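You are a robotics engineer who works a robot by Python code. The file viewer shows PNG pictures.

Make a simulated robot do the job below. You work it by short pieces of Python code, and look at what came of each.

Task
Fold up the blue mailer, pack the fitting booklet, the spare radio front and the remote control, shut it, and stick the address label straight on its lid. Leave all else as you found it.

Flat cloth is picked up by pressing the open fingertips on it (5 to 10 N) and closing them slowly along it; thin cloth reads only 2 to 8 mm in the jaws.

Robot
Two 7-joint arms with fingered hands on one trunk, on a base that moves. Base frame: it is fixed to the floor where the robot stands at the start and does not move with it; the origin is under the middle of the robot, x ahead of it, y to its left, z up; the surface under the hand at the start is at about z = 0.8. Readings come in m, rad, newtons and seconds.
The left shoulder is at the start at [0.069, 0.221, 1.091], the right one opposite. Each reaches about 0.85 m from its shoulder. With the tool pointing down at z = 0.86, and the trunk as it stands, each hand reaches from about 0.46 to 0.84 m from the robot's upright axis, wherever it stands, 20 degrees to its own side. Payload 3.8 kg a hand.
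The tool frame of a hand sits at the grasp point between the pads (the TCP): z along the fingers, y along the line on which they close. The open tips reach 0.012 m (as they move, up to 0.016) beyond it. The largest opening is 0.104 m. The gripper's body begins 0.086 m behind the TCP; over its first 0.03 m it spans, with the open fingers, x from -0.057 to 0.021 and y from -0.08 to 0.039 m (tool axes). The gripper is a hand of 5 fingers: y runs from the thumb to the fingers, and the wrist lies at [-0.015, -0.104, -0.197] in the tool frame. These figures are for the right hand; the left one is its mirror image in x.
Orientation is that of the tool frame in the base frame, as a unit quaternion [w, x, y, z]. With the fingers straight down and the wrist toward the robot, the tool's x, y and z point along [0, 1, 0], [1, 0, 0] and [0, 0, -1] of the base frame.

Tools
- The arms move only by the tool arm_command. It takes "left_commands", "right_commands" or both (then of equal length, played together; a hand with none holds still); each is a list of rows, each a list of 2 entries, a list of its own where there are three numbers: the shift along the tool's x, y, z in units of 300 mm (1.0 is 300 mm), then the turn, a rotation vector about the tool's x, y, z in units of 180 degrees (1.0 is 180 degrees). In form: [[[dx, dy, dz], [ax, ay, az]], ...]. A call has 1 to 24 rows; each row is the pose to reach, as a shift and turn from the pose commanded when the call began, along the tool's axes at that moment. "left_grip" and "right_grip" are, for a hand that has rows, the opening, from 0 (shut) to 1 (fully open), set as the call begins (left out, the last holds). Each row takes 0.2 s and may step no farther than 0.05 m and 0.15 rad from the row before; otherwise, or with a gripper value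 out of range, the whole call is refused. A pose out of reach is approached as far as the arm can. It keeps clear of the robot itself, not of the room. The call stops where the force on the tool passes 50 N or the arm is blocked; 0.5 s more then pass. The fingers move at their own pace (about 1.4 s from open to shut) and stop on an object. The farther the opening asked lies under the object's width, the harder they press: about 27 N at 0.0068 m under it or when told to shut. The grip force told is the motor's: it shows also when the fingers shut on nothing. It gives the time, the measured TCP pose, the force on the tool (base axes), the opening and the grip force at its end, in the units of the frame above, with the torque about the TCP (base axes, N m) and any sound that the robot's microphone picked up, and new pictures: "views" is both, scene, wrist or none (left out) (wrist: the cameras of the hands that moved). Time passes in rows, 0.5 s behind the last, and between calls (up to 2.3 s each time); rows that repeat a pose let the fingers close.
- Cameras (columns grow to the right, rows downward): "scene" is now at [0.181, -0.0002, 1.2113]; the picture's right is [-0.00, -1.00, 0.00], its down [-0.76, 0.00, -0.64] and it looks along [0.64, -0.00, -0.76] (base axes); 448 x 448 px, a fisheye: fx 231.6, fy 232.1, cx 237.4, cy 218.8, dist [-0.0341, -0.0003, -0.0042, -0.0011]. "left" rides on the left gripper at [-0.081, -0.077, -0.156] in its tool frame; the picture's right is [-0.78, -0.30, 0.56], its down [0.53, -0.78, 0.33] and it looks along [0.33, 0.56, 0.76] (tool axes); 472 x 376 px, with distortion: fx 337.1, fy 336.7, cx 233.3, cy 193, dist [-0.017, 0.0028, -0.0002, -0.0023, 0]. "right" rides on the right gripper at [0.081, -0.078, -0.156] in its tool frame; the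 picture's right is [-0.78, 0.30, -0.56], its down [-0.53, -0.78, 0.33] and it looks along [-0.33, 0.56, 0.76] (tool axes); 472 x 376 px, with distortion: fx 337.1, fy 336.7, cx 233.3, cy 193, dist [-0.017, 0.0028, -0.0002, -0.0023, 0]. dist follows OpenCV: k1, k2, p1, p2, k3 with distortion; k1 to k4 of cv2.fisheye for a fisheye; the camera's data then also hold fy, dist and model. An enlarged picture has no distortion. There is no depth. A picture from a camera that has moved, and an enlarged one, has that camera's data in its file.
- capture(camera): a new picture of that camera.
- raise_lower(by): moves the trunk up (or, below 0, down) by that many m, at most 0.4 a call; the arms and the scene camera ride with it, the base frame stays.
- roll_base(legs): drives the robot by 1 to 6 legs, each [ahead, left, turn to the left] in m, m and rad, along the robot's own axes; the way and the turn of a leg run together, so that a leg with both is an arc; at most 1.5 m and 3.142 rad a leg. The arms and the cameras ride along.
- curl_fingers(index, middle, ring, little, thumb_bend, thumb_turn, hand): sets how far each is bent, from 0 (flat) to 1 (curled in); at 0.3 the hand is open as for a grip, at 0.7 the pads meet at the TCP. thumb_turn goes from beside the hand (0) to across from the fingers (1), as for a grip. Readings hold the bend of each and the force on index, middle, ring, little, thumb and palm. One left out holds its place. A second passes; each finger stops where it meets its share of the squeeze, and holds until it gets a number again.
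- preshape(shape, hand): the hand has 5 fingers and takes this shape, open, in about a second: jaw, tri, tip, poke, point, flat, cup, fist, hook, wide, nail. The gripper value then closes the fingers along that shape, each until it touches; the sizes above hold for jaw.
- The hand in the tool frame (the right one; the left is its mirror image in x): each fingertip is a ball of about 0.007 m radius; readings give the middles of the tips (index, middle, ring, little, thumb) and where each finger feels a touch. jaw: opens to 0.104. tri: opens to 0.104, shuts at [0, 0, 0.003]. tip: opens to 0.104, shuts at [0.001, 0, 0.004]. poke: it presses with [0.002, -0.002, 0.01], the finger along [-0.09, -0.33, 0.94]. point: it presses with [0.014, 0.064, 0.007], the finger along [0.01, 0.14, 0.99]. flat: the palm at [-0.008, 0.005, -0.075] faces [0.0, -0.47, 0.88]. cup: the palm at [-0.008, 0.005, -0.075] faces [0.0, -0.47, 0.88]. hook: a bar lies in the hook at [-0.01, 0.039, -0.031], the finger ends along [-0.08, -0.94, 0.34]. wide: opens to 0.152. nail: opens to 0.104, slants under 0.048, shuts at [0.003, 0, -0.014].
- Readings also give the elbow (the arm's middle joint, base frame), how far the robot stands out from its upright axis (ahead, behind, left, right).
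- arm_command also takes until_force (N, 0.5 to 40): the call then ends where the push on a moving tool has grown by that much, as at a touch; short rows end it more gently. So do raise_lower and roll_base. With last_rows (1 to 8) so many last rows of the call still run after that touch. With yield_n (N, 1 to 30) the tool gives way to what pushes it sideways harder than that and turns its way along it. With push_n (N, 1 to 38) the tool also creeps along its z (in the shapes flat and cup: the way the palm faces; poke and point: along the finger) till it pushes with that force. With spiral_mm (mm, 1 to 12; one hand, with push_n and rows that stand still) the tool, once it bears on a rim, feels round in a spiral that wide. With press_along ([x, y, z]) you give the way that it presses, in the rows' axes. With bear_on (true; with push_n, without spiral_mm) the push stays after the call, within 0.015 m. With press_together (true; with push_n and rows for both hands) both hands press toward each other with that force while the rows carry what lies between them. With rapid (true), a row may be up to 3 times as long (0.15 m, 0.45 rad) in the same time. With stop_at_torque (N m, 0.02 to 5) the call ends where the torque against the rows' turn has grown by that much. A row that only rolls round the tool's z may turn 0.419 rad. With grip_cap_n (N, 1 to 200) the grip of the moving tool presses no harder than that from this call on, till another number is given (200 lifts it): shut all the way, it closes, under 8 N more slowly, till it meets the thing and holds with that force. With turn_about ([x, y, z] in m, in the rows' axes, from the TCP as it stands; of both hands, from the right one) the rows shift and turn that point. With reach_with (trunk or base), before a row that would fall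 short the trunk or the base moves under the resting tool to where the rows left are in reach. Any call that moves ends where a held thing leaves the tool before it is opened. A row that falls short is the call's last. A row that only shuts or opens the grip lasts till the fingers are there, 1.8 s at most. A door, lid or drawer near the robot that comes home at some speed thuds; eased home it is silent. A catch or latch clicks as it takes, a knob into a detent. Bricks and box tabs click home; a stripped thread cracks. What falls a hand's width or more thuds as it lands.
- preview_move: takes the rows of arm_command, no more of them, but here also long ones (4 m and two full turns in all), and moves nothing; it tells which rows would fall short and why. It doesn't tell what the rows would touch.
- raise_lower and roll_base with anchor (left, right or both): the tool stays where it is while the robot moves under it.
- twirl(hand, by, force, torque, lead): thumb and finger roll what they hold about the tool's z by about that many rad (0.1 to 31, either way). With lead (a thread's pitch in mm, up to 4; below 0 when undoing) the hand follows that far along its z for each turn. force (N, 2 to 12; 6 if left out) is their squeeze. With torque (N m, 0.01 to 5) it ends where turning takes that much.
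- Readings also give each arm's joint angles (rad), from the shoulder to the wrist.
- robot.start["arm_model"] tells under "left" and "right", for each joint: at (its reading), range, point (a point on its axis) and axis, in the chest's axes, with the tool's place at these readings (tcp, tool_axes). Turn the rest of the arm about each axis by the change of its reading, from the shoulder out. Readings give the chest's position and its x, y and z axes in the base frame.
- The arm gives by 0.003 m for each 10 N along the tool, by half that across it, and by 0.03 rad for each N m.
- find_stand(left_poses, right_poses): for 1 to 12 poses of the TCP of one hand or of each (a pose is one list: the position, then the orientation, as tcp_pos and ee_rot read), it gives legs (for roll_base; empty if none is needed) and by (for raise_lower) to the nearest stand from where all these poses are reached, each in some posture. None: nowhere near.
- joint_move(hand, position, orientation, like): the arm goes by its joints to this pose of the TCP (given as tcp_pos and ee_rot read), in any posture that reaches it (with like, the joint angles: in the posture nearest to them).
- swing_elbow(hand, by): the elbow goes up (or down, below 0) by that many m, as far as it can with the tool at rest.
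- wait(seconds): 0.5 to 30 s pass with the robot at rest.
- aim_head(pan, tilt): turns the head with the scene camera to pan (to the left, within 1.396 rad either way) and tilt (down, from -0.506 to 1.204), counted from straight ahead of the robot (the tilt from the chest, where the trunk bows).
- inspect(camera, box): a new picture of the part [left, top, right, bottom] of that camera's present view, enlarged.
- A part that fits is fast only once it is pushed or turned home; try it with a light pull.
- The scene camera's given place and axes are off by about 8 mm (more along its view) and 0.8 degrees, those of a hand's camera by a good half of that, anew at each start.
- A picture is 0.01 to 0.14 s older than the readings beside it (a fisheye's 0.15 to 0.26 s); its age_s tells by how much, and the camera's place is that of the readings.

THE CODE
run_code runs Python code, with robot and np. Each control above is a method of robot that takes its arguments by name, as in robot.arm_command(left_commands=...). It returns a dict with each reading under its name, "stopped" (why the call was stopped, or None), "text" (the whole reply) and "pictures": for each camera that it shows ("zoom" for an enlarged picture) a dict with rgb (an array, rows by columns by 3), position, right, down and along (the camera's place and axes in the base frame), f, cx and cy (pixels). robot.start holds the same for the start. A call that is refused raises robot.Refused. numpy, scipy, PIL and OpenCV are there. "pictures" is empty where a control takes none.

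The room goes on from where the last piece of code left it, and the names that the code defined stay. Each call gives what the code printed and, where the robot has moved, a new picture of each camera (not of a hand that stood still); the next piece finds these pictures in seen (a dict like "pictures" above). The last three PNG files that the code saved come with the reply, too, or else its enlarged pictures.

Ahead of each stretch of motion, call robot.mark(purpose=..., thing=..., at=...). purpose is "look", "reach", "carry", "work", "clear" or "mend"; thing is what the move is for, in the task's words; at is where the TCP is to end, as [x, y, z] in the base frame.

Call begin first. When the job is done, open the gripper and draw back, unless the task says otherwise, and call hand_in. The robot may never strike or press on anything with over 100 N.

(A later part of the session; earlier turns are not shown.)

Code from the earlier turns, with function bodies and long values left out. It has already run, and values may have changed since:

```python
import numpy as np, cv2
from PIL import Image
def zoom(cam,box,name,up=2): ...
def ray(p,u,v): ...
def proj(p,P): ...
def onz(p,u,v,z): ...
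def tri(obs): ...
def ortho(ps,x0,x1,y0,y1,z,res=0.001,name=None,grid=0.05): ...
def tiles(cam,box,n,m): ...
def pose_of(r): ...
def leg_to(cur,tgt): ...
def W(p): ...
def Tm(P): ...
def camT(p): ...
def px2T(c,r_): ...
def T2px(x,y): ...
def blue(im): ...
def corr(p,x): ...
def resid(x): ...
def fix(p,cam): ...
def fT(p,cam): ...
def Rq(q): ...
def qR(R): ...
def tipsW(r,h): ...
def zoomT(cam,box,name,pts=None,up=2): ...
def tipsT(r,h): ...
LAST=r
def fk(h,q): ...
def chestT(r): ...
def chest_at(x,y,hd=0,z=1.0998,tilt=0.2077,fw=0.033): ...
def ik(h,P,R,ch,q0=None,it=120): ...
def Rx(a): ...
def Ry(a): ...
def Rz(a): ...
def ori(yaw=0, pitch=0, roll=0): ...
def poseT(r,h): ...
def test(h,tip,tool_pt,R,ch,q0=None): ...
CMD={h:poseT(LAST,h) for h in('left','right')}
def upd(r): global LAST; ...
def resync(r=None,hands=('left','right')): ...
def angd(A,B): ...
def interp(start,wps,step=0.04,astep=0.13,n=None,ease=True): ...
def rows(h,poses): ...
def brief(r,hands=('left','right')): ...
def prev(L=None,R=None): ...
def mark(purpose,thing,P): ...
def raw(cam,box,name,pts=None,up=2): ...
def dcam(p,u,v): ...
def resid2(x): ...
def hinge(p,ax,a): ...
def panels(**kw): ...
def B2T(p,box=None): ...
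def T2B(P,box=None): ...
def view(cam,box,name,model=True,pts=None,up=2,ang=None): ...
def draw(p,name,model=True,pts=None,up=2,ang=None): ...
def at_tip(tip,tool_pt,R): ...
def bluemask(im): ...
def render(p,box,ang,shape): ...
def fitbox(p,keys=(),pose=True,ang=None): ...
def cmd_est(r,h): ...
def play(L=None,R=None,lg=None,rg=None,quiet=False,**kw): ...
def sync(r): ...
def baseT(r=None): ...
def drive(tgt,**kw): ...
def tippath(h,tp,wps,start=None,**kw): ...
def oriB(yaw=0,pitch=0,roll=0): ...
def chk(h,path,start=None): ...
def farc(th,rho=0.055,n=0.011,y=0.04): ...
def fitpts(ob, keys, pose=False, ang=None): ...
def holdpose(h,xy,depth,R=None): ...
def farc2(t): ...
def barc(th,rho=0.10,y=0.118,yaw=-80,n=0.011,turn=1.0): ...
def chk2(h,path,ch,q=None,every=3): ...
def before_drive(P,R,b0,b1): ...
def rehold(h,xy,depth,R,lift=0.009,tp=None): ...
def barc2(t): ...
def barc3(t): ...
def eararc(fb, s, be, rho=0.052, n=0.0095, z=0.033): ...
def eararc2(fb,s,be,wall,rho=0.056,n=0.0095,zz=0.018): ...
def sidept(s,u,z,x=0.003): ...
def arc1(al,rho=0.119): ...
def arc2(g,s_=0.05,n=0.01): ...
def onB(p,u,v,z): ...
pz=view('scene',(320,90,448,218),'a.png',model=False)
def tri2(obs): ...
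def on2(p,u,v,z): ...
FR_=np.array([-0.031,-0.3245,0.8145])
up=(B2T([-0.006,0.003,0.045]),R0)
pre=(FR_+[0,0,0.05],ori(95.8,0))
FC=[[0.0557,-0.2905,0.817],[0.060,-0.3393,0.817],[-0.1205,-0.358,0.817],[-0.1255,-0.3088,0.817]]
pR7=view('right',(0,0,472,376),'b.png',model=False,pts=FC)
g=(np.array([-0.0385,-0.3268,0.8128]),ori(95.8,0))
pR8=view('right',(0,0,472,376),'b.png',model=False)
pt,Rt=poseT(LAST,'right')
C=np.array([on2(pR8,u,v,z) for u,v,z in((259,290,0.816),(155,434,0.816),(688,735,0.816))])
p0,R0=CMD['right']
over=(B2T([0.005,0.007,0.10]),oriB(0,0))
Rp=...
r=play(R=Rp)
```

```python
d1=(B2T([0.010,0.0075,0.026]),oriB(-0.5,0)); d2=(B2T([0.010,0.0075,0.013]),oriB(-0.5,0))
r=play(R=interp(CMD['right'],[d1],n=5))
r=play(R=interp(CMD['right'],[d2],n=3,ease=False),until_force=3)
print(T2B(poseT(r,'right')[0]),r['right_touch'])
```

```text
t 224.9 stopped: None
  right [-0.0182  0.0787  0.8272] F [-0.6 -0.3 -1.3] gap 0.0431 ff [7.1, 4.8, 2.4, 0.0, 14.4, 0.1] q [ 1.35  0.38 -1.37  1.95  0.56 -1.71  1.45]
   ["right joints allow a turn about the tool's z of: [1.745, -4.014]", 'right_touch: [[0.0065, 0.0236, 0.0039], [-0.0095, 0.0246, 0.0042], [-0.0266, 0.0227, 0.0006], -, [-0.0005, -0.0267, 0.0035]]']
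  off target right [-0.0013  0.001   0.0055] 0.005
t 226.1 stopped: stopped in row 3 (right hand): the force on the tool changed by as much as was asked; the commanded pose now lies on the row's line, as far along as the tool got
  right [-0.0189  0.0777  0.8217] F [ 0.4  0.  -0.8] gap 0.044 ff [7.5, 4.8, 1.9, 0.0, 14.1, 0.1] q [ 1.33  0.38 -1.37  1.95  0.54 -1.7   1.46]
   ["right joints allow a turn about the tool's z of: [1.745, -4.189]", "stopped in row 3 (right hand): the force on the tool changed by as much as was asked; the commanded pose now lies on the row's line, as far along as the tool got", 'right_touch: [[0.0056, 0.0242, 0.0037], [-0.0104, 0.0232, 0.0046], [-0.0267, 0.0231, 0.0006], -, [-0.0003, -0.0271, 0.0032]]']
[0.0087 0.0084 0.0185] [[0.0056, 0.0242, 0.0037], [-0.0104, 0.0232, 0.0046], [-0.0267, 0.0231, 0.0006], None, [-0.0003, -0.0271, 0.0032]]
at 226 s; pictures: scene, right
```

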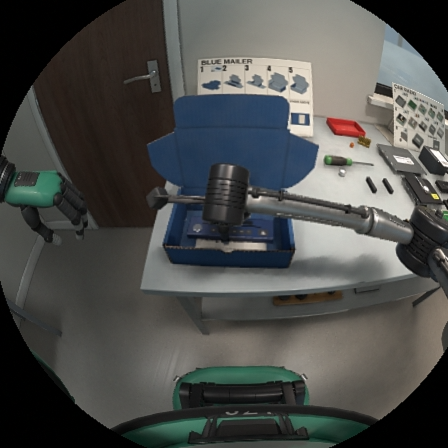

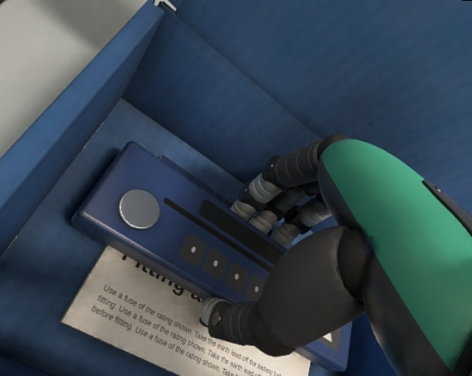

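```python
p0,R0=CMD['right']
mark('clear','spare radio front',B2T([-0.005,0,0.11]))
r=play(R=[CMD['right']],rg=0.38,quiet=True); print(r['right_finger_gap'],r['right_finger forces'])
b=baseT(); hov=np.array([b[0]+0.47,b[1]-0.33,0.98])
Rp=interp(CMD['right'],[(B2T([0.004,0.007,0.06]),R0),(B2T([-0.012,-0.005,0.115]),R0),(np.array([-0.06,-0.12,0.96]),ori(0,0)),(hov,ori(0,0))],step=0.04)
chk('right',Rp)
r=play(R=Rp)
pS6=view('scene',(150,120,320,290),'a.png',model=True)
pS7=view('scene',(320,100,448,300),'b.png',model=False)
```

```text
0.0569 [0.0, 0.1, 0.0, 0.0, 0.0, 0.0]
right 13 rows; max step 0.039 ang 0.013 ikerr 0.0002 q [ 1.22  1.57 -0.73  2.19  1.35 -1.28  0.65] elbow [-0.4  -0.46  1.1 ] wrist [-0.13 -0.29  1.18]
t 230.3 stopped: None
  right [-0.029  -0.2785  0.978 ] F [-0.4  0.2 -0.3] gap 0.0569 ff [0.1, 0.0, 0.0, 0.0, 0.0, 0.0] q [ 1.38  1.58 -0.9   2.2   1.36 -1.26  0.66]
   ["right joints allow a turn about the tool's z of: [1.047, -3.316]"]
at 230 s; pictures: scene, right, a.png, b.png
```

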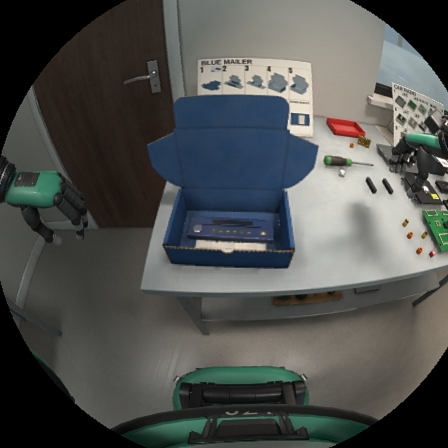

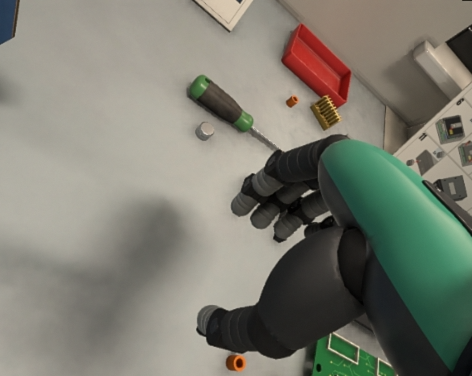

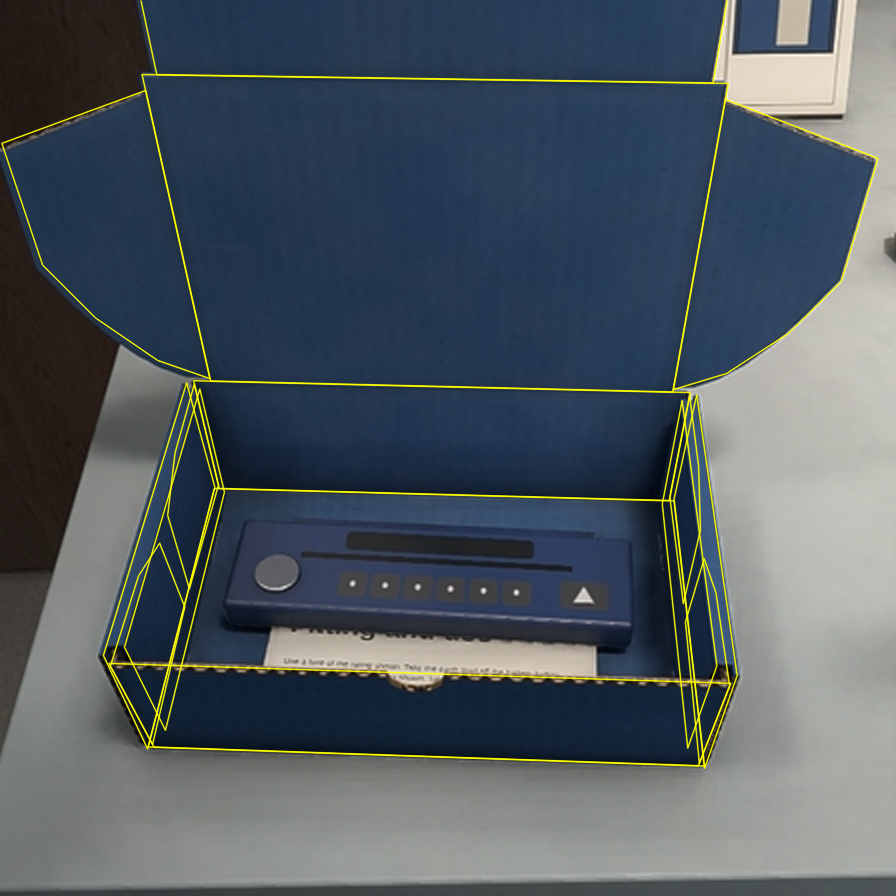

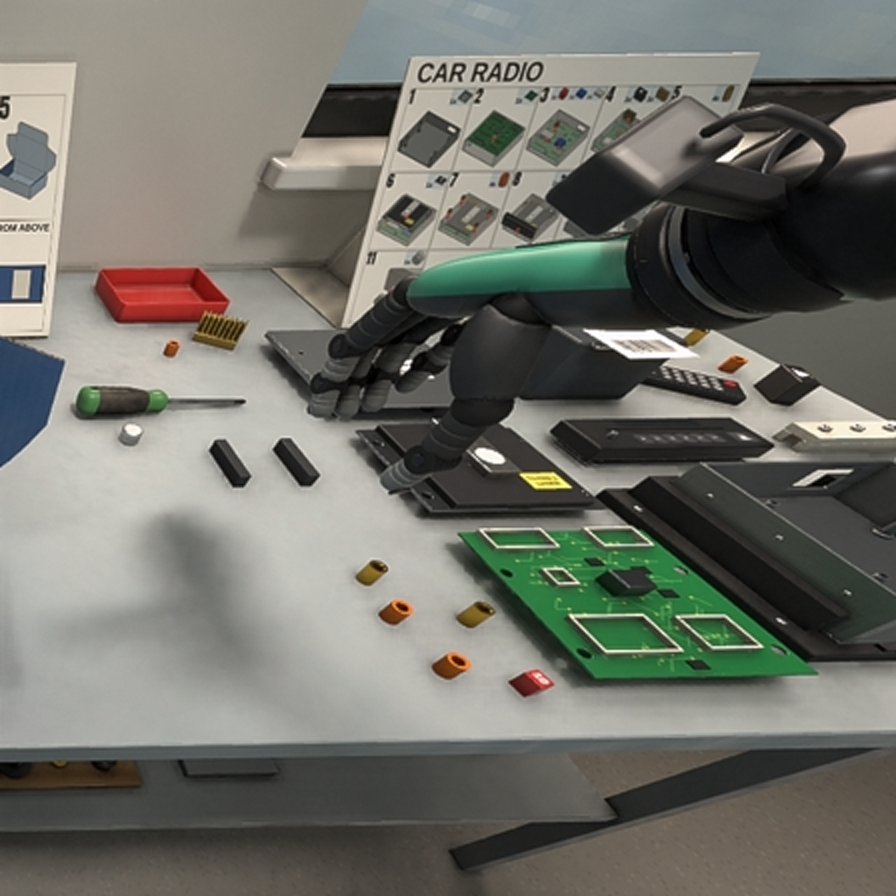

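```python
print('table corner',on2(pz,845,818,0.8), 'back', on2(pz,470,655,0.8))
print('remote',[np.round(on2(pS7,u,v,0.812),3) for u,v in((660,366),(742,380),(742,398),(650,380))])
p0s=fT(robot.start['pictures']['scene'],'scene') if 'pictures' in robot.start else None
Image.fromarray(p0s['rgb']).resize((896,896),Image.LANCZOS).save('a.png')
print(Tm(np.array([0,0,0.])))
```

```text
table corner [-0.1501 -1.1439  0.8   ] back [ 0.492  -1.1756  0.8   ]
remote [array([ 0.31 , -0.962,  0.812]), array([ 0.278, -1.032,  0.812]), array([ 0.242, -0.995,  0.812]), array([ 0.281, -0.923,  0.812])]
[-0.4268 -0.685   0.    ]
at 230 s; pictures: a.png
```

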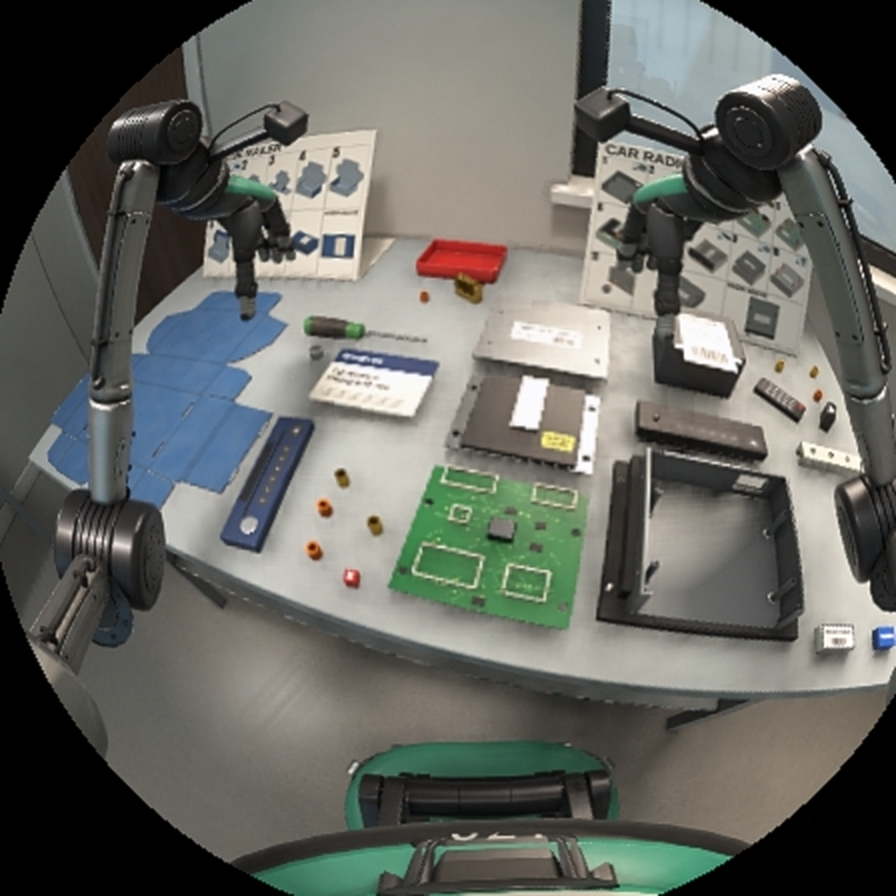

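```python
o,d=ray(pz,620/2,700/2); print('rack far upright if at x=0.5:',o+d*(0.5-o[0])/d[0])
mark('reach','remote control',[0.02,-0.95,0.98])
r=drive([-0.45,-0.62,0.0]); brief(r)
pS8=view('scene',(270,110,400,240),'a.png',model=False)
pR10=view('right',(120,20,400,243),'b.png',model=False)
```

```text
rack far upright if at x=0.5: [ 0.5    -1.964   0.5999]
base [-0.4645 -0.6164 -0.0292] None
t 234.4 stopped: None
  left [-0.1053 -0.3479  0.97  ] F [-0.2 -0.3  0. ] gap 0.031 ff [0.0, 0.0, 0.0, 0.0, 0.0, 0.0] q [ 0.2   1.04  0.53  2.3   1.8  -1.74 -0.44]
  right [-0.001  -0.9611  0.9798] F [-0.1  0.4  0.3] gap 0.0569 ff [0.0, 0.0, 0.0, 0.1, 0.1, 0.0] q [ 1.38  1.58 -0.9   2.2   1.35 -1.26  0.66]
at 234 s; pictures: scene, right, left, a.png, b.png
```

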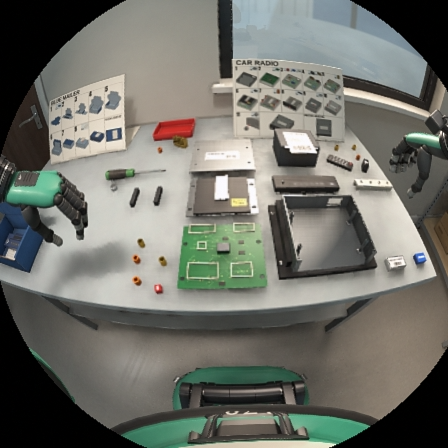

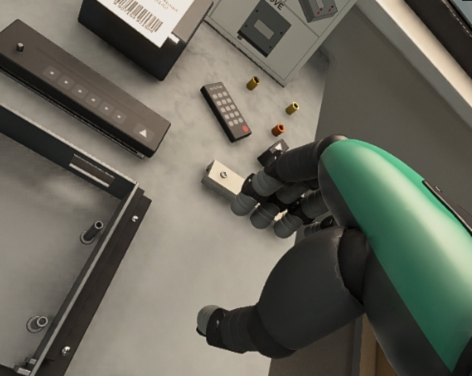

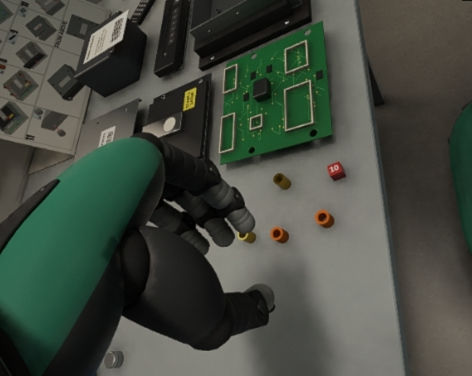

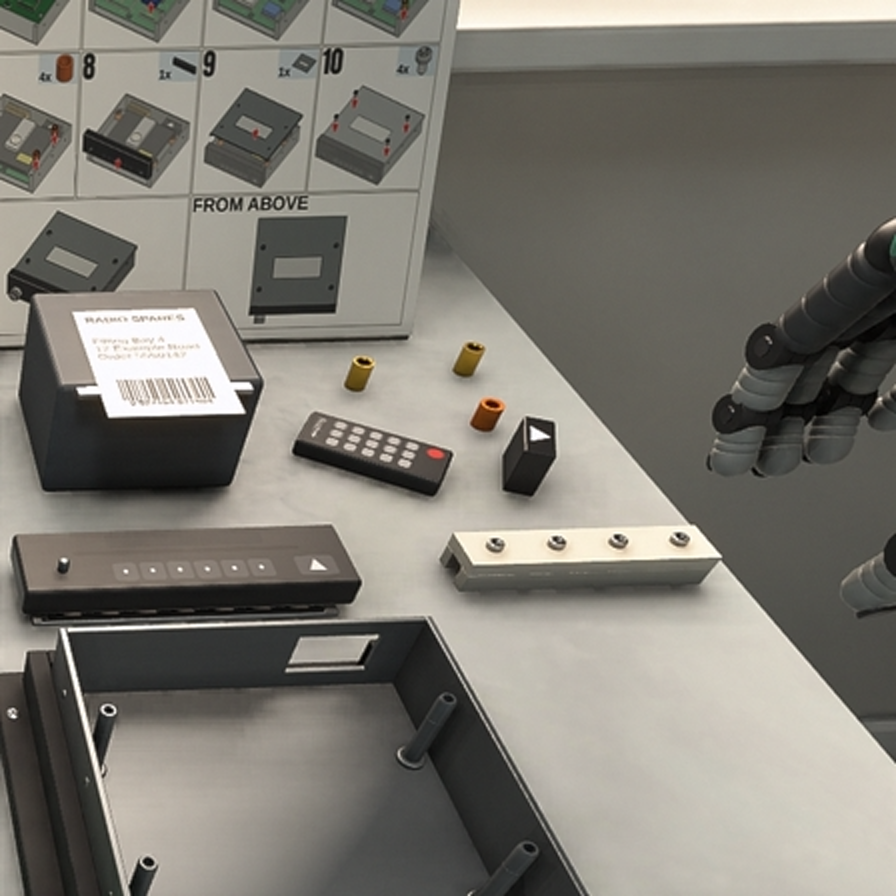

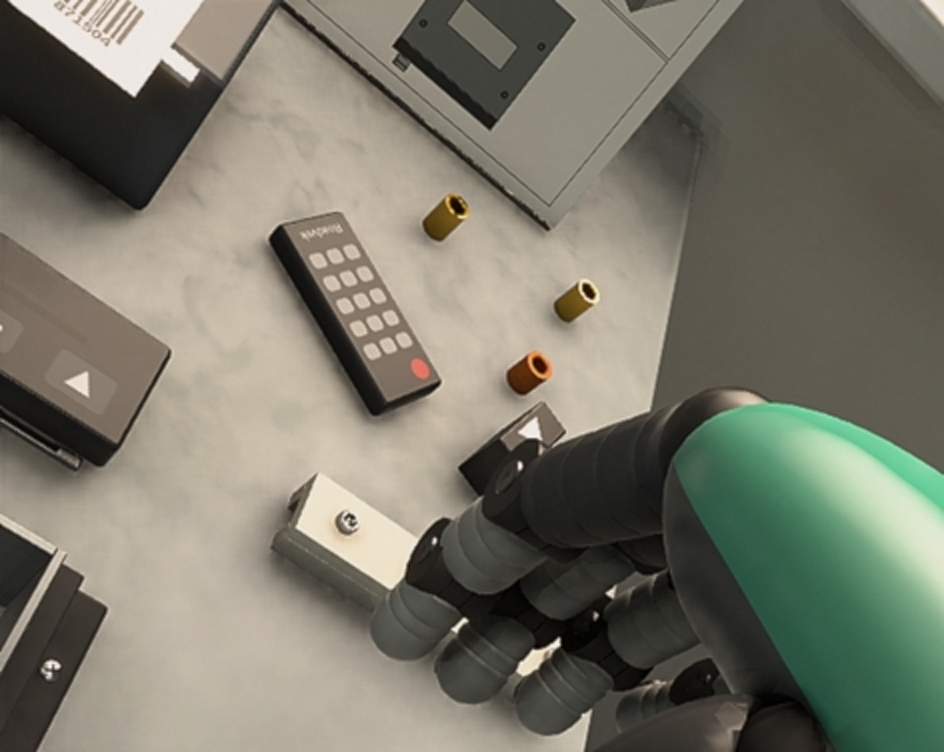

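```python
prs=dict(FL=((313,411),(339,211)),FR=((453,451),(440,379)),NR=((440,482),(385,402)),NL=((296,440),(284,224)),red=((436,453),(420,368)),br1=((363,359),(458,203)),br2=((475,346),(589,290)),org=((492,404),(539,363)),plug=((526,417),(544,402)),lab=((245,413),(136,96)))
for n,(a,b) in prs.items(): 
    X,e=tri2([(pS8,*a),(pR10,*b)]); print(n,np.round(X,4),e)
print('bottom',np.round([on2(pR10,u,v,0.8) for u,v in((269,241),(376,416),(459,468),(141,209),(103,465))],4))
print('bottom S',np.round([on2(pS8,u,v,0.8) for u,v in((292,455),(436,496),(503,491),(231,488))],4))
print('top',np.round([on2(pR10,*prs[k][1],0.811) for k in('FL','FR','NR','NL')],4))
pS9=view('scene',(268,118,324,174),'a.png',model=False)
pR11=view('right',(60,0,220,127),'b.png',model=False)
pL9=view('left',(60,0,180,96),'c.png',model=False)
```

```text
FL [ 0.3212 -0.9462  0.8113] [0.0014, 0.0014]
FR [ 0.2692 -1.017   0.8149] [0.0007, 0.0007]
NR [ 0.2397 -0.9975  0.8137] [0.0007, 0.0007]
NL [ 0.2967 -0.9284  0.8069] [0.0007, 0.0007]
red [ 0.2694 -1.0071  0.8133] [0.001, 0.001]
br1 [ 0.3705 -0.9943  0.8186] [0.0014, 0.0014]
br2 [ 0.3812 -1.076   0.8203] [0.0011, 0.0011]
org [ 0.3162 -1.0614  0.817 ] [0.0008, 0.0008]
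plug [ 0.2807 -1.0613  0.8304] [0.0007, 0.0007]
lab [ 0.2268 -0.8564  0.8739] [0.0011, 0.0011]
bottom [[ 0.2892 -0.9273  0.8   ]
 [ 0.2424 -1.0013  0.8   ]
 [ 0.2461 -1.0465  0.8   ]
 [ 0.2594 -0.8773  0.8   ]
 [ 0.1466 -0.9126  0.8   ]]
bottom S [[ 0.2914 -0.9261  0.8   ]
 [ 0.2447 -1.0025  0.8   ]
 [ 0.2478 -1.0463  0.8   ]
 [ 0.2586 -0.8771  0.8   ]]
top [[ 0.3195 -0.9464  0.811 ]
 [ 0.2725 -1.0188  0.811 ]
 [ 0.2414 -0.9987  0.811 ]
 [ 0.2909 -0.9279  0.811 ]]
at 234 s; pictures: a.png, b.png, c.png
```

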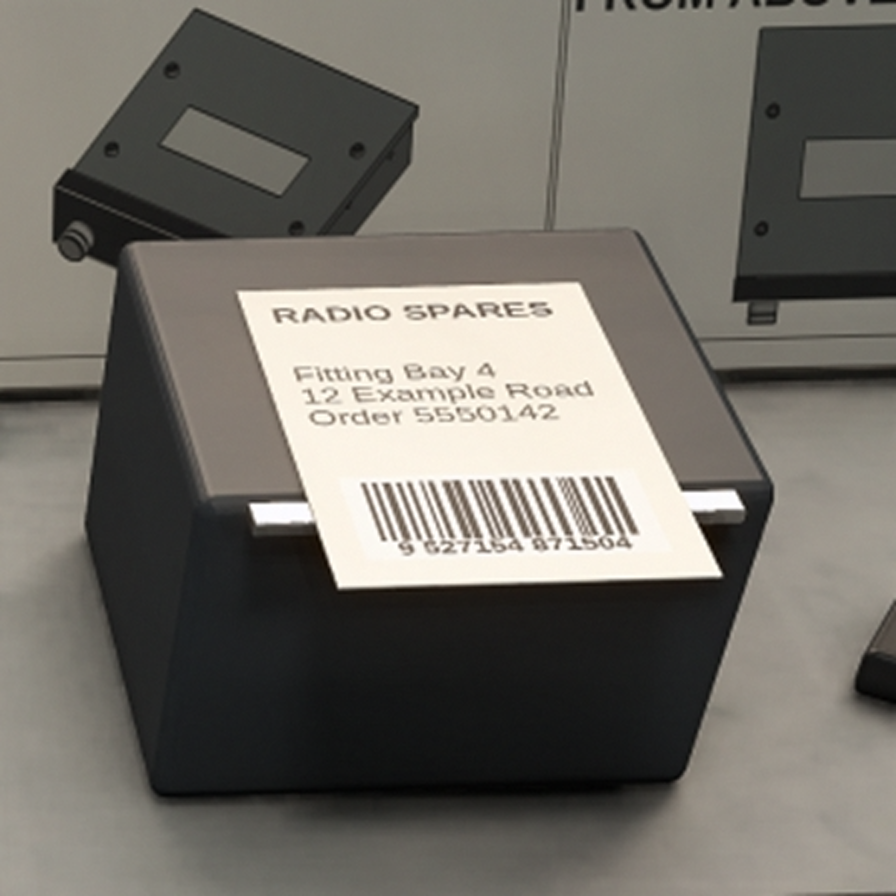

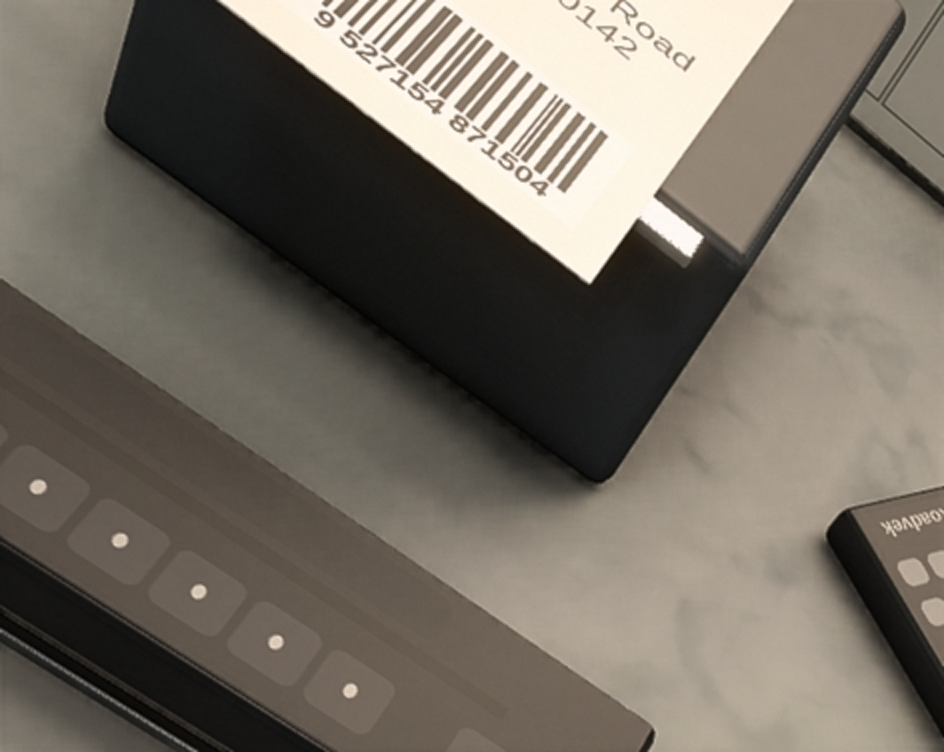

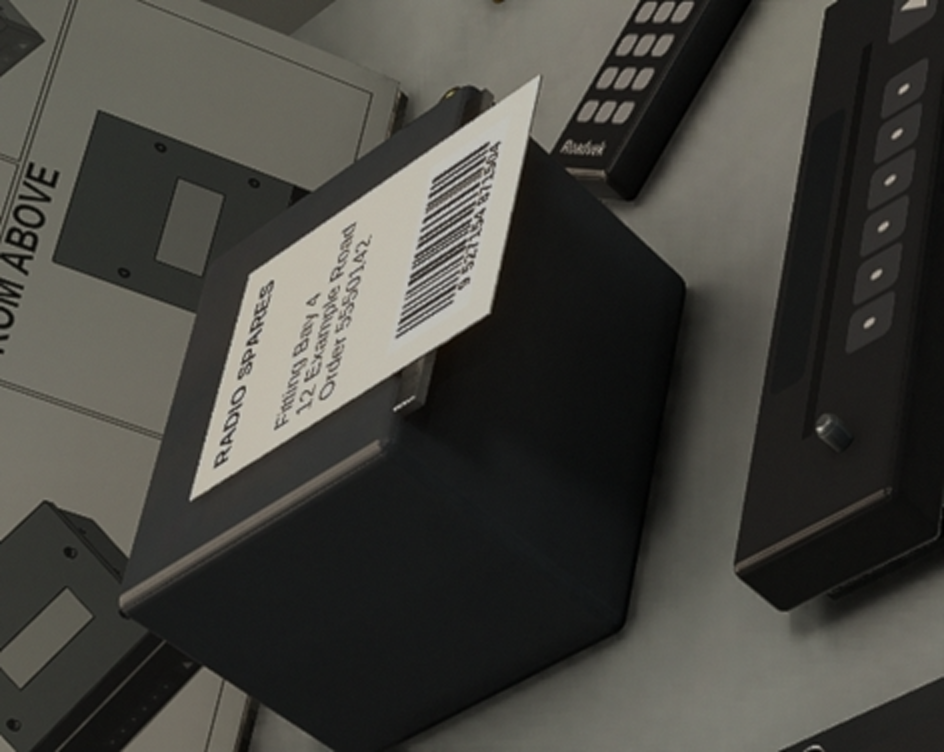

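```python
LBo=dict(TL=((237,291),None,(191,500)),TR=((580,283),None,(249,275)),BR=((723,576),(591,285),(541,74)),BL=((338,587),None,(490,313)))
for n,(a,b,c) in LBo.items():
    ob=[(pS9,*a),(pL9,*c)]+([(pR11,*b)] if b else []); X,e=tri2(ob); print(n,np.round(X,4),e)
RM=np.array([0.2814,-0.973,0.8122]); Rg=ori(-33,0); g=(RM+Rg[:,0]*0.004,Rg)
pre=(g[0]+[0,0,0.045],Rg)
Rp=interp(CMD['right'],[(g[0]+[-0.06,-0.005,0.125],ori(-25,0)),pre],step=0.04)
chk('right',Rp)
mark('reach','remote control',g[0])
r=play(R=Rp,rg=0.36)
RC=[[0.3195,-0.9464,0.811],[0.2725,-1.0188,0.811],[0.2425,-1.000,0.811],[0.291,-0.9275,0.811]]
pR12=view('right',(0,0,472,376),'b.png',model=False,pts=RC)
```

```text
TL [ 0.3281 -0.7766  0.8797] [0.0023, 0.0023]
TR [ 0.3293 -0.8524  0.8792] [0.0021, 0.0021]
BR [ 0.2205 -0.8561  0.8766] [0.0027, 0.0025, 0.0011]
BL [ 0.2158 -0.7767  0.8793] [0.0021, 0.0021]
right 10 rows; max step 0.037 ang 0.067 ikerr 0.0002 q [ 1.53  0.5  -1.1   0.79  0.7  -1.2   0.84] elbow [-0.14 -0.96  1.04] wrist [ 0.19 -0.93  1.05]
t 237.0 stopped: None
  right [ 0.2839 -0.9676  0.8553] F [0.1 0.7 0.4] gap 0.0554 ff [0.0, 0.1, 0.0, 0.0, 0.0, 0.1] q [ 1.52  0.49 -1.08  0.79  0.68 -1.21  0.84]
   ["right joints allow a turn about the tool's z of: [0.349, -0.873]"]
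at 237 s; pictures: scene, right, b.png
```

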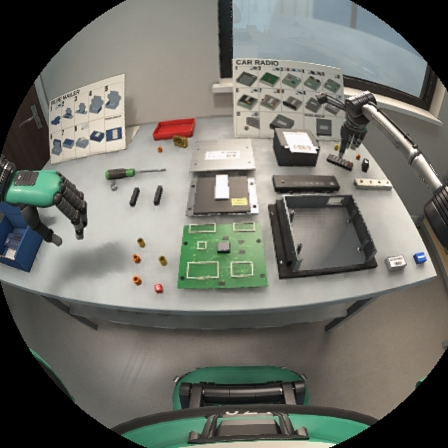

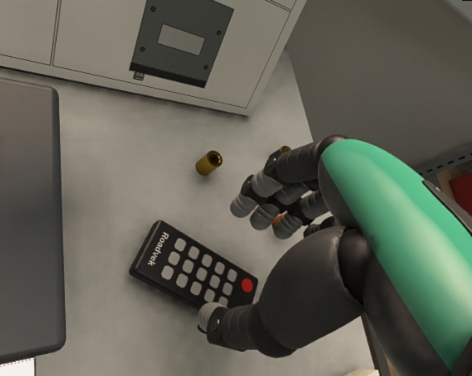

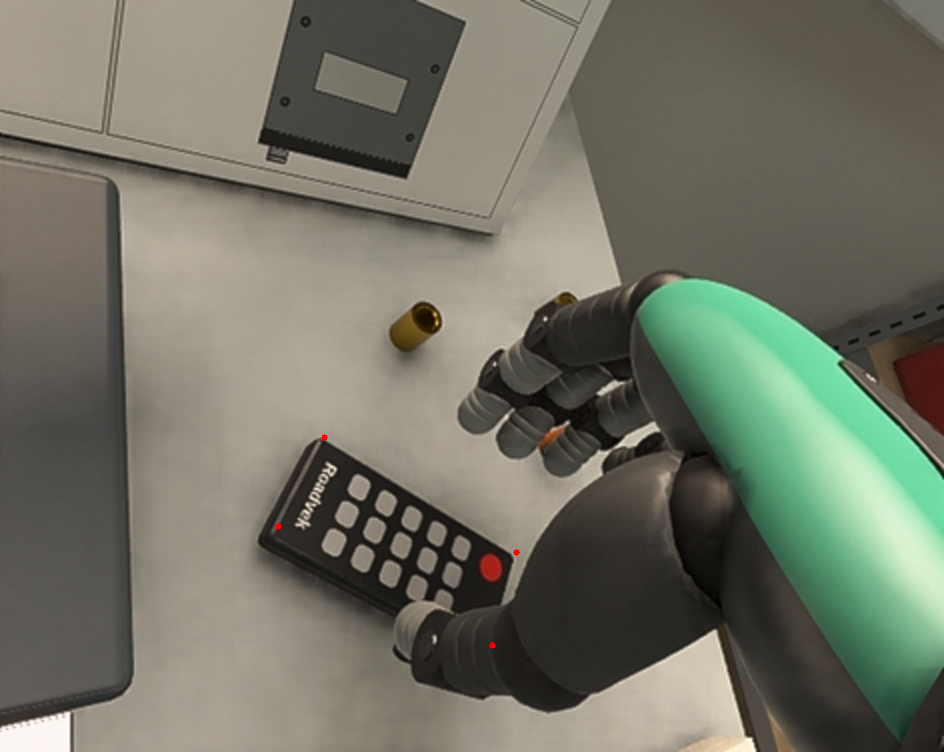

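```python
C=np.array([on2(pR12,u,v,0.810) for u,v in((321,437),(517,557),(270,532))]); print(np.round(C,4))
cen=(C[1]+C[2])/2; hd=np.degrees(np.arctan2(*(C[0]-C[1])[[1,0]]))-90; print(cen,hd)
Rg=ori(-33,0); g=(np.r_[cen[:2],0.8125]+Rg[:,0]*0.004,Rg)
r=play(R=interp(CMD['right'],[g],n=4))
r=play(R=[g]*3,rg=0.05,grip_cap_n=10)
print(r['right_fingertips'],r['right_touch'],r['right_gripper_force'])
```

```text
[[ 0.3199 -0.9455  0.81  ]
 [ 0.2709 -1.0196  0.81  ]
 [ 0.2898 -0.9251  0.81  ]]
[ 0.2804 -0.9724  0.81  ] -33.435618503631254
t 238.1 stopped: None
  right [ 0.2842 -0.9684  0.8117] F [-0.3  0.6  0.7] gap 0.0551 ff [0.1, 0.4, 0.1, 0.1, 0.1, 0.0] q [ 1.47  0.47 -1.12  0.74  0.69 -1.12  0.87]
   ["right joints allow a turn about the tool's z of: [0.349, -0.873]", 'right_touch: [-, [-0.0073, 0.0339, 0.0118], -, -, -]']
t 239.4 stopped: None
  right [ 0.284  -0.9685  0.812 ] F [0.3 0.5 1.4] gap 0.0347 ff [6.7, 2.7, 1.5, 0.0, 10.0, 0.1] q [ 1.47  0.47 -1.12  0.74  0.69 -1.12  0.87]
   ["right joints allow a turn about the tool's z of: [0.349, -0.873]", 'right_touch: [[0.0068, 0.0202, 0.0062], [-0.0111, 0.0187, 0.004], [-0.027, 0.0187, 0.0006], -, [0.0009, -0.021, 0.0026]]']
[[0.0056, 0.024, 0.0037], [-0.0113, 0.0241, 0.0038], [-0.0278, 0.0234, 0.0007], [-0.0429, 0.0198, -0.0116], [0.0012, -0.027, 0.0032]] [[0.0068, 0.0202, 0.0062], [-0.0111, 0.0187, 0.004], [-0.027, 0.0187, 0.0006], None, [0.0009, -0.021, 0.0026]] 9.8
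at 239 s; pictures: scene, right
```

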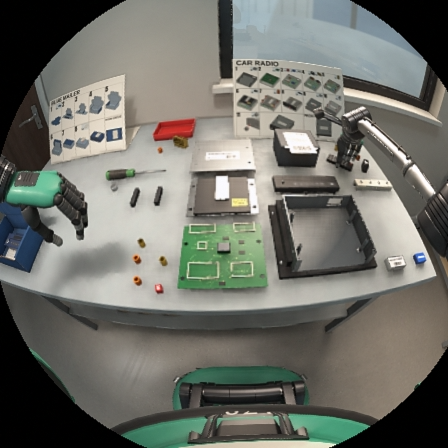

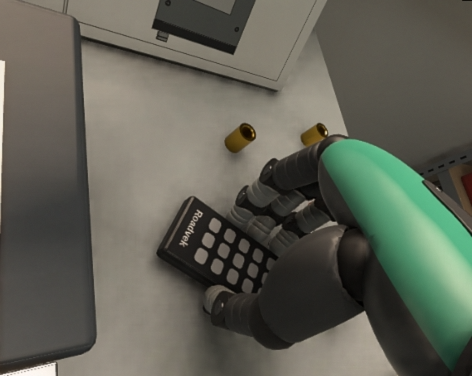

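```python
p0,R0=CMD['right']; b=baseT(); Rb=Rz(np.degrees(b[2])); B0=np.array([b[0],b[1],0])
hov=B0+Rb@np.array([0.48,-0.24,0.955])
Rp=interp(CMD['right'],[(p0+[0,0,0.05],R0),(p0+[-0.07,0,0.125],ori(-25,0)),(hov,ori(np.degrees(b[2])-3,0))],step=0.04)
chk('right',Rp)
mark('carry','remote control',B2T([0.007,0.0,0.032]))
r=play(R=Rp)
print(r['right_touch'],r['right_gripper_force'])
assert not r['stopped'] and r['right_finger_gap']>0.025
pS10=view('scene',(300,130,400,230),'b.png',model=False)
r=drive([-0.555,0.075,0.0]); brief(r)
pS11=view('scene',(150,110,320,280),'a.png',model=True)
pL11=view('left',(120,0,360,190),'c.png',model=True)
```

```text
right 11 rows; max step 0.039 ang 0.060 ikerr 0.0002 q [ 1.35  1.28 -0.91  2.29  1.1  -1.48  0.98] elbow [-0.3  -1.12  1.06] wrist [-0.1  -0.88  1.15]
t 242.1 stopped: None
  right [ 0.0089 -0.8711  0.9543] F [-0.4 -0.2 -0.2] gap 0.0345 ff [5.4, 2.5, 1.7, 0.0, 9.6, 0.0] q [ 1.34  1.28 -0.9   2.29  1.1  -1.49  0.98]
   ["right joints allow a turn about the tool's z of: [2.094, -3.665]", 'right_touch: [[0.0061, 0.0192, 0.0045], [-0.0111, 0.0189, 0.0038], [-0.0269, 0.0177, 0.0006], -, [0.0, -0.0211, 0.0034]]']
[[0.0061, 0.0192, 0.0045], [-0.0111, 0.0189, 0.0038], [-0.0269, 0.0177, 0.0006], None, [0.0, -0.0211, 0.0034]] 9.9
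base [-0.5593  0.0721  0.0078] None
t 246.7 stopped: None
  left [-0.2089  0.3523  0.9697] F [-0.4  0.5 -1.3] gap 0.031 ff [0.1, 0.1, 0.0, 0.0, 0.1, 0.0] q [ 0.2   1.04  0.53  2.3   1.8  -1.74 -0.44]
  right [-0.0774 -0.1657  0.9537] F [ 1.1  0.4 -0.6] gap 0.0329 ff [5.1, 2.7, 1.5, 0.0, 9.1, 0.0] q [ 1.34  1.28 -0.9   2.29  1.1  -1.49  0.98]
   ['right_touch: [[0.0058, 0.0189, 0.0044], [-0.0104, 0.0195, 0.0035], [-0.0273, 0.0183, -0.0004], -, [-0.0004, -0.0214, 0.0027]]']
at 247 s; pictures: scene, right, left, b.png, a.png, c.png
```

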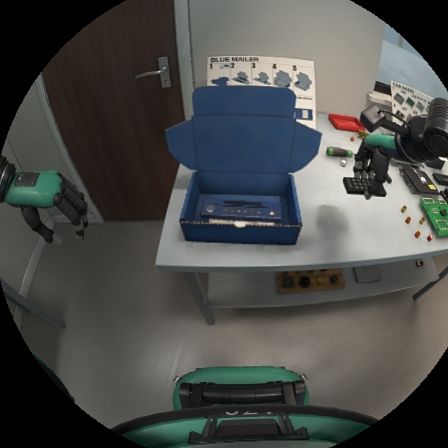

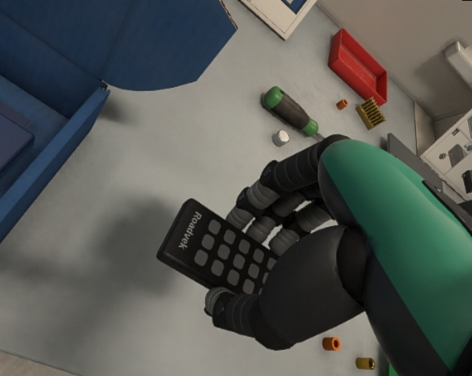

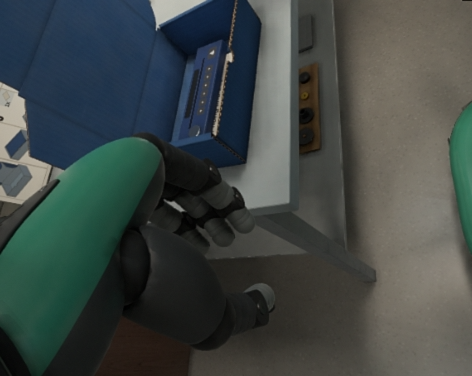

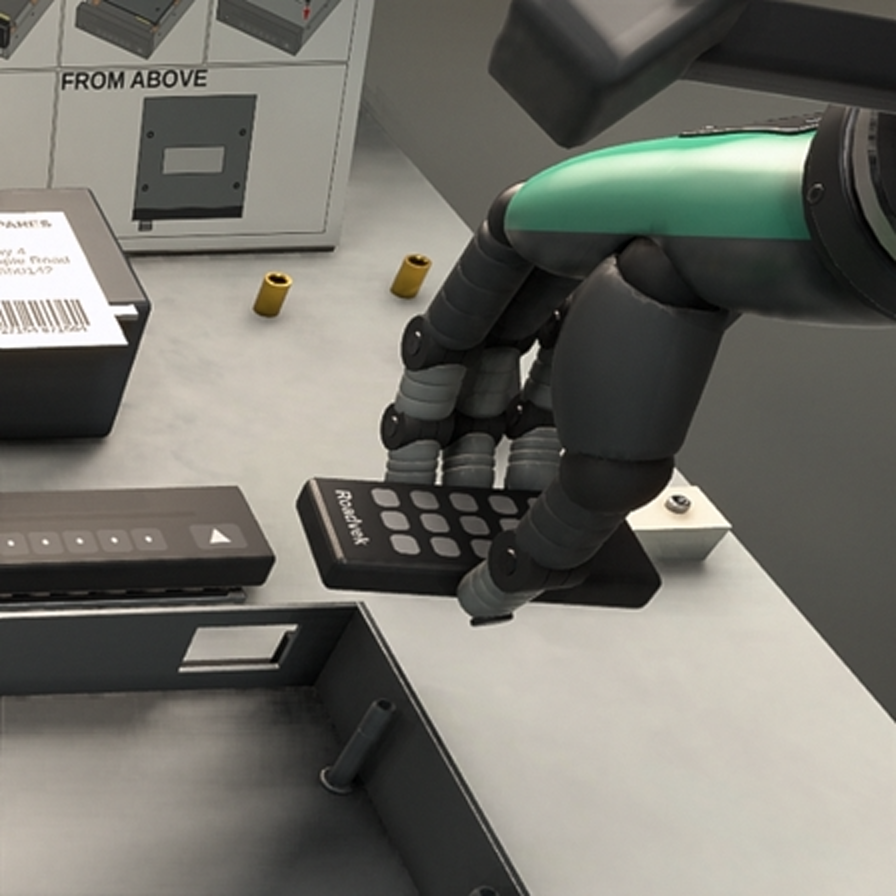

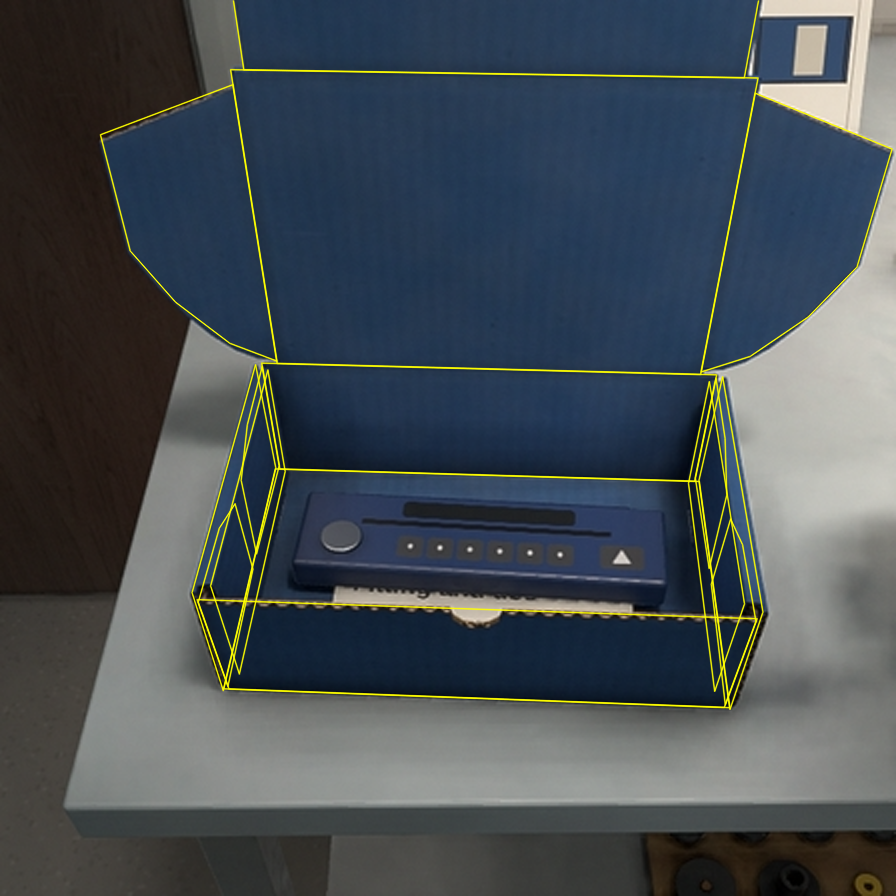

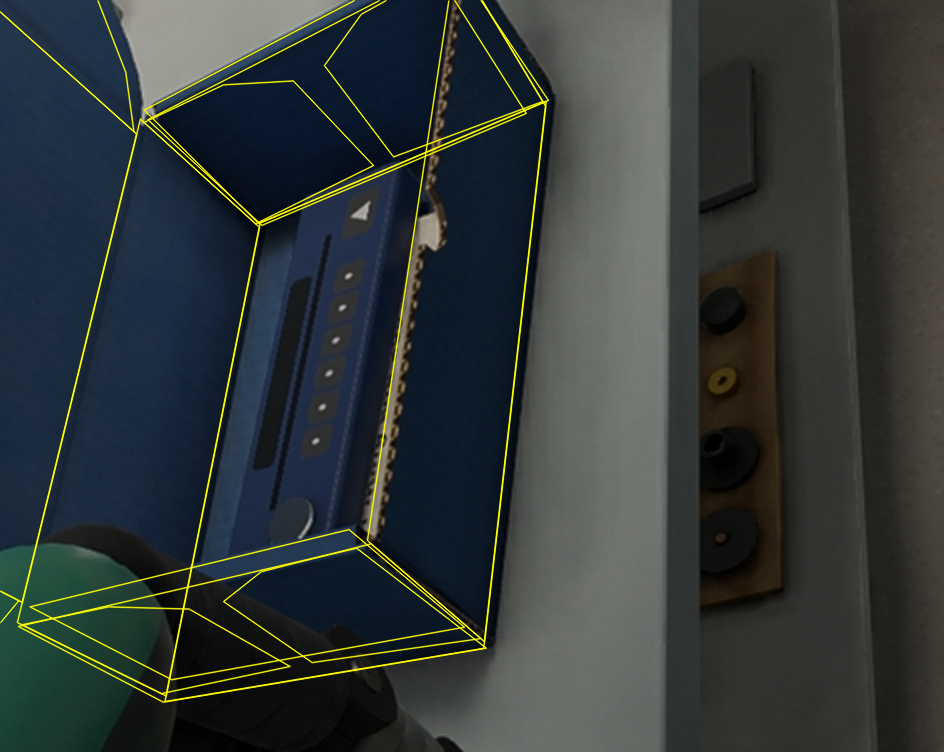

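```python
print(np.round([onB(pS11,u,v,0.020) for u,v in((311,492),(664,511),(664,580),(292,562))],4))
p0,R0=CMD['right']
d1=(B2T([0.009,-0.003,0.039]),oriB(-1,0)); d2=(B2T([0.009,-0.003,0.027]),oriB(-1,0))
Rp=interp(CMD['right'],[(B2T([-0.015,-0.05,0.125]),oriB(-1,0)),(B2T([0.005,-0.006,0.095]),oriB(-1,0)),d1],step=0.035)
chk('right',Rp)
r=play(R=Rp)
r=play(R=interp(CMD['right'],[d2],n=3,ease=False),until_force=2.5)
print(T2B(poseT(r,'right')[0]),r['right_touch'])
```

```text
[[ 0.0369  0.09    0.02  ]
 [ 0.0309 -0.0929  0.02  ]
 [-0.0157 -0.0895  0.02  ]
 [-0.0119  0.0925  0.02  ]]
right 10 rows; max step 0.035 ang 0.004 ikerr 0.0001 q [ 1.37  0.45 -1.3   1.85  0.6  -1.61  1.33] elbow [-0.23 -0.25  0.99] wrist [-0.12  0.06  1.04]
  off target right [0.0004 0.0037 0.0019] 0.005
t 249.0 stopped: None
  right [-0.0188  0.07    0.8441] F [0.7 0.1 0.2] gap 0.0334 ff [5.4, 2.5, 0.8, 0.0, 8.8, 0.0] q [ 1.37  0.44 -1.29  1.84  0.6  -1.62  1.32]
   ["right joints allow a turn about the tool's z of: [2.094, -3.142]", 'right_touch: [[0.0064, 0.0192, 0.0046], [-0.0118, 0.0192, 0.0042], [-0.0271, 0.0181, -0.0004], -, [0.0, -0.0213, 0.0034]]']
  off target right [0.0015 0.0014 0.0088] 0.005
t 250.2 stopped: stopped in row 3 (right hand): the force on the tool changed by as much as was asked; the commanded pose now lies on the row's line, as far along as the tool got
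  right [-0.0177  0.0677  0.839 ] F [ 0.2 -0.1  0. ] gap 0.0341 ff [5.6, 2.8, 0.8, 0.0, 9.2, 0.1] q [ 1.37  0.45 -1.31  1.84  0.6  -1.6   1.33]
   ["right joints allow a turn about the tool's z of: [2.094, -3.142]", "stopped in row 3 (right hand): the force on the tool changed by as much as was asked; the commanded pose now lies on the row's line, as far along as the tool got", 'right_touch: [[0.0062, 0.0195, 0.0048], [-0.0108, 0.0187, 0.0041], [-0.0272, 0.018, -0.0004], -, [0.0004, -0.0214, 0.0029]]']
[ 0.0104 -0.0015  0.0358] [[0.0062, 0.0195, 0.0048], [-0.0108, 0.0187, 0.0041], [-0.0272, 0.018, -0.0004], None, [0.0004, -0.0214, 0.0029]]
at 250 s; pictures: scene, right
```

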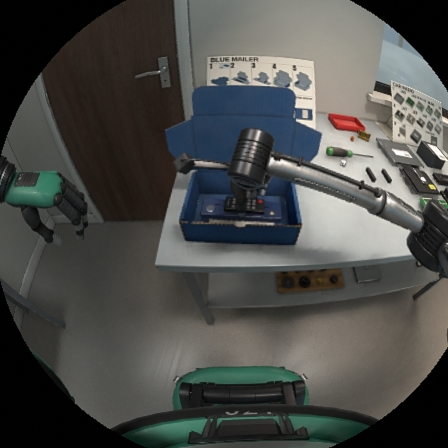

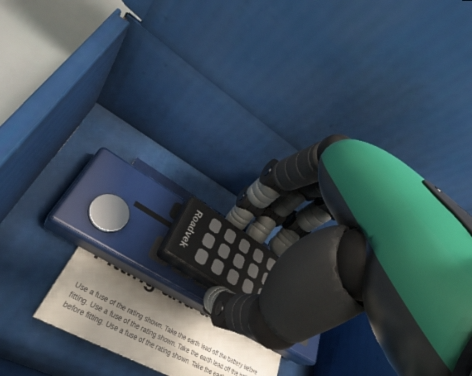

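```python
pt,Rt=poseT(LAST,'right')
pR13=view('right',(180,240,330,360),'b.png',model=False)
def toTool(p,pt,Rt):
    q=dict(p); q['position']=Rt.T@(p['position']-pt)
    for k in('right','down','along'): q[k]=Rt.T@p[k]
    return q
qS=toTool(pS10,np.array([0.0089,-0.8711,0.9543]),ori(-4.67,0)); qR=toTool(pR13,pt,Rt)
pl,Rl=poseT(LAST,'left')
pSL=view('scene',(0,160,100,260),'a.png',model=False); qL=toTool(pSL,pl,Rl); print(qL['position'],qS['position'])
def plane_img(q,x0=0.0,res=0.0002):
    ys=np.arange(-0.09,0.08,res); zs=np.arange(-0.11,0.03,res)
    Z,Y=np.meshgrid(zs,ys,indexing='ij'); P=np.stack([np.full_like(Y,x0),Y,Z],-1)
    uv=proj(q,P).astype(np.float32); im=cv2.remap(q['rgb'],uv[...,0],uv[...,1],cv2.INTER_CUBIC)
    im=np.clip((im/255.)**0.6*255,0,255).astype(np.uint8)
    for y in np.arange(-0.08,0.08,0.02): c=int((y+0.09)/res); cv2.line(im,(c,0),(c,im.shape[0]),(255,255,0),1); cv2.putText(im,'%.2f'%y,(c+2,12),0,0.4,(255,0,0),1)
    for z in np.arange(-0.10,0.03,0.02): c=int((z+0.11)/res); cv2.line(im,(0,c),(im.shape[1],c),(255,255,0),1); cv2.putText(im,'%.2f'%z,(2,c-2),0,0.4,(255,0,0),1)
    return im
Image.fromarray(plane_img(qL)).save('c.png')
```

```text
[-0.2719  0.1731 -0.2427] [ 0.2291 -0.3127 -0.2591]
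at 250 s; pictures: b.png, a.png, c.png
```

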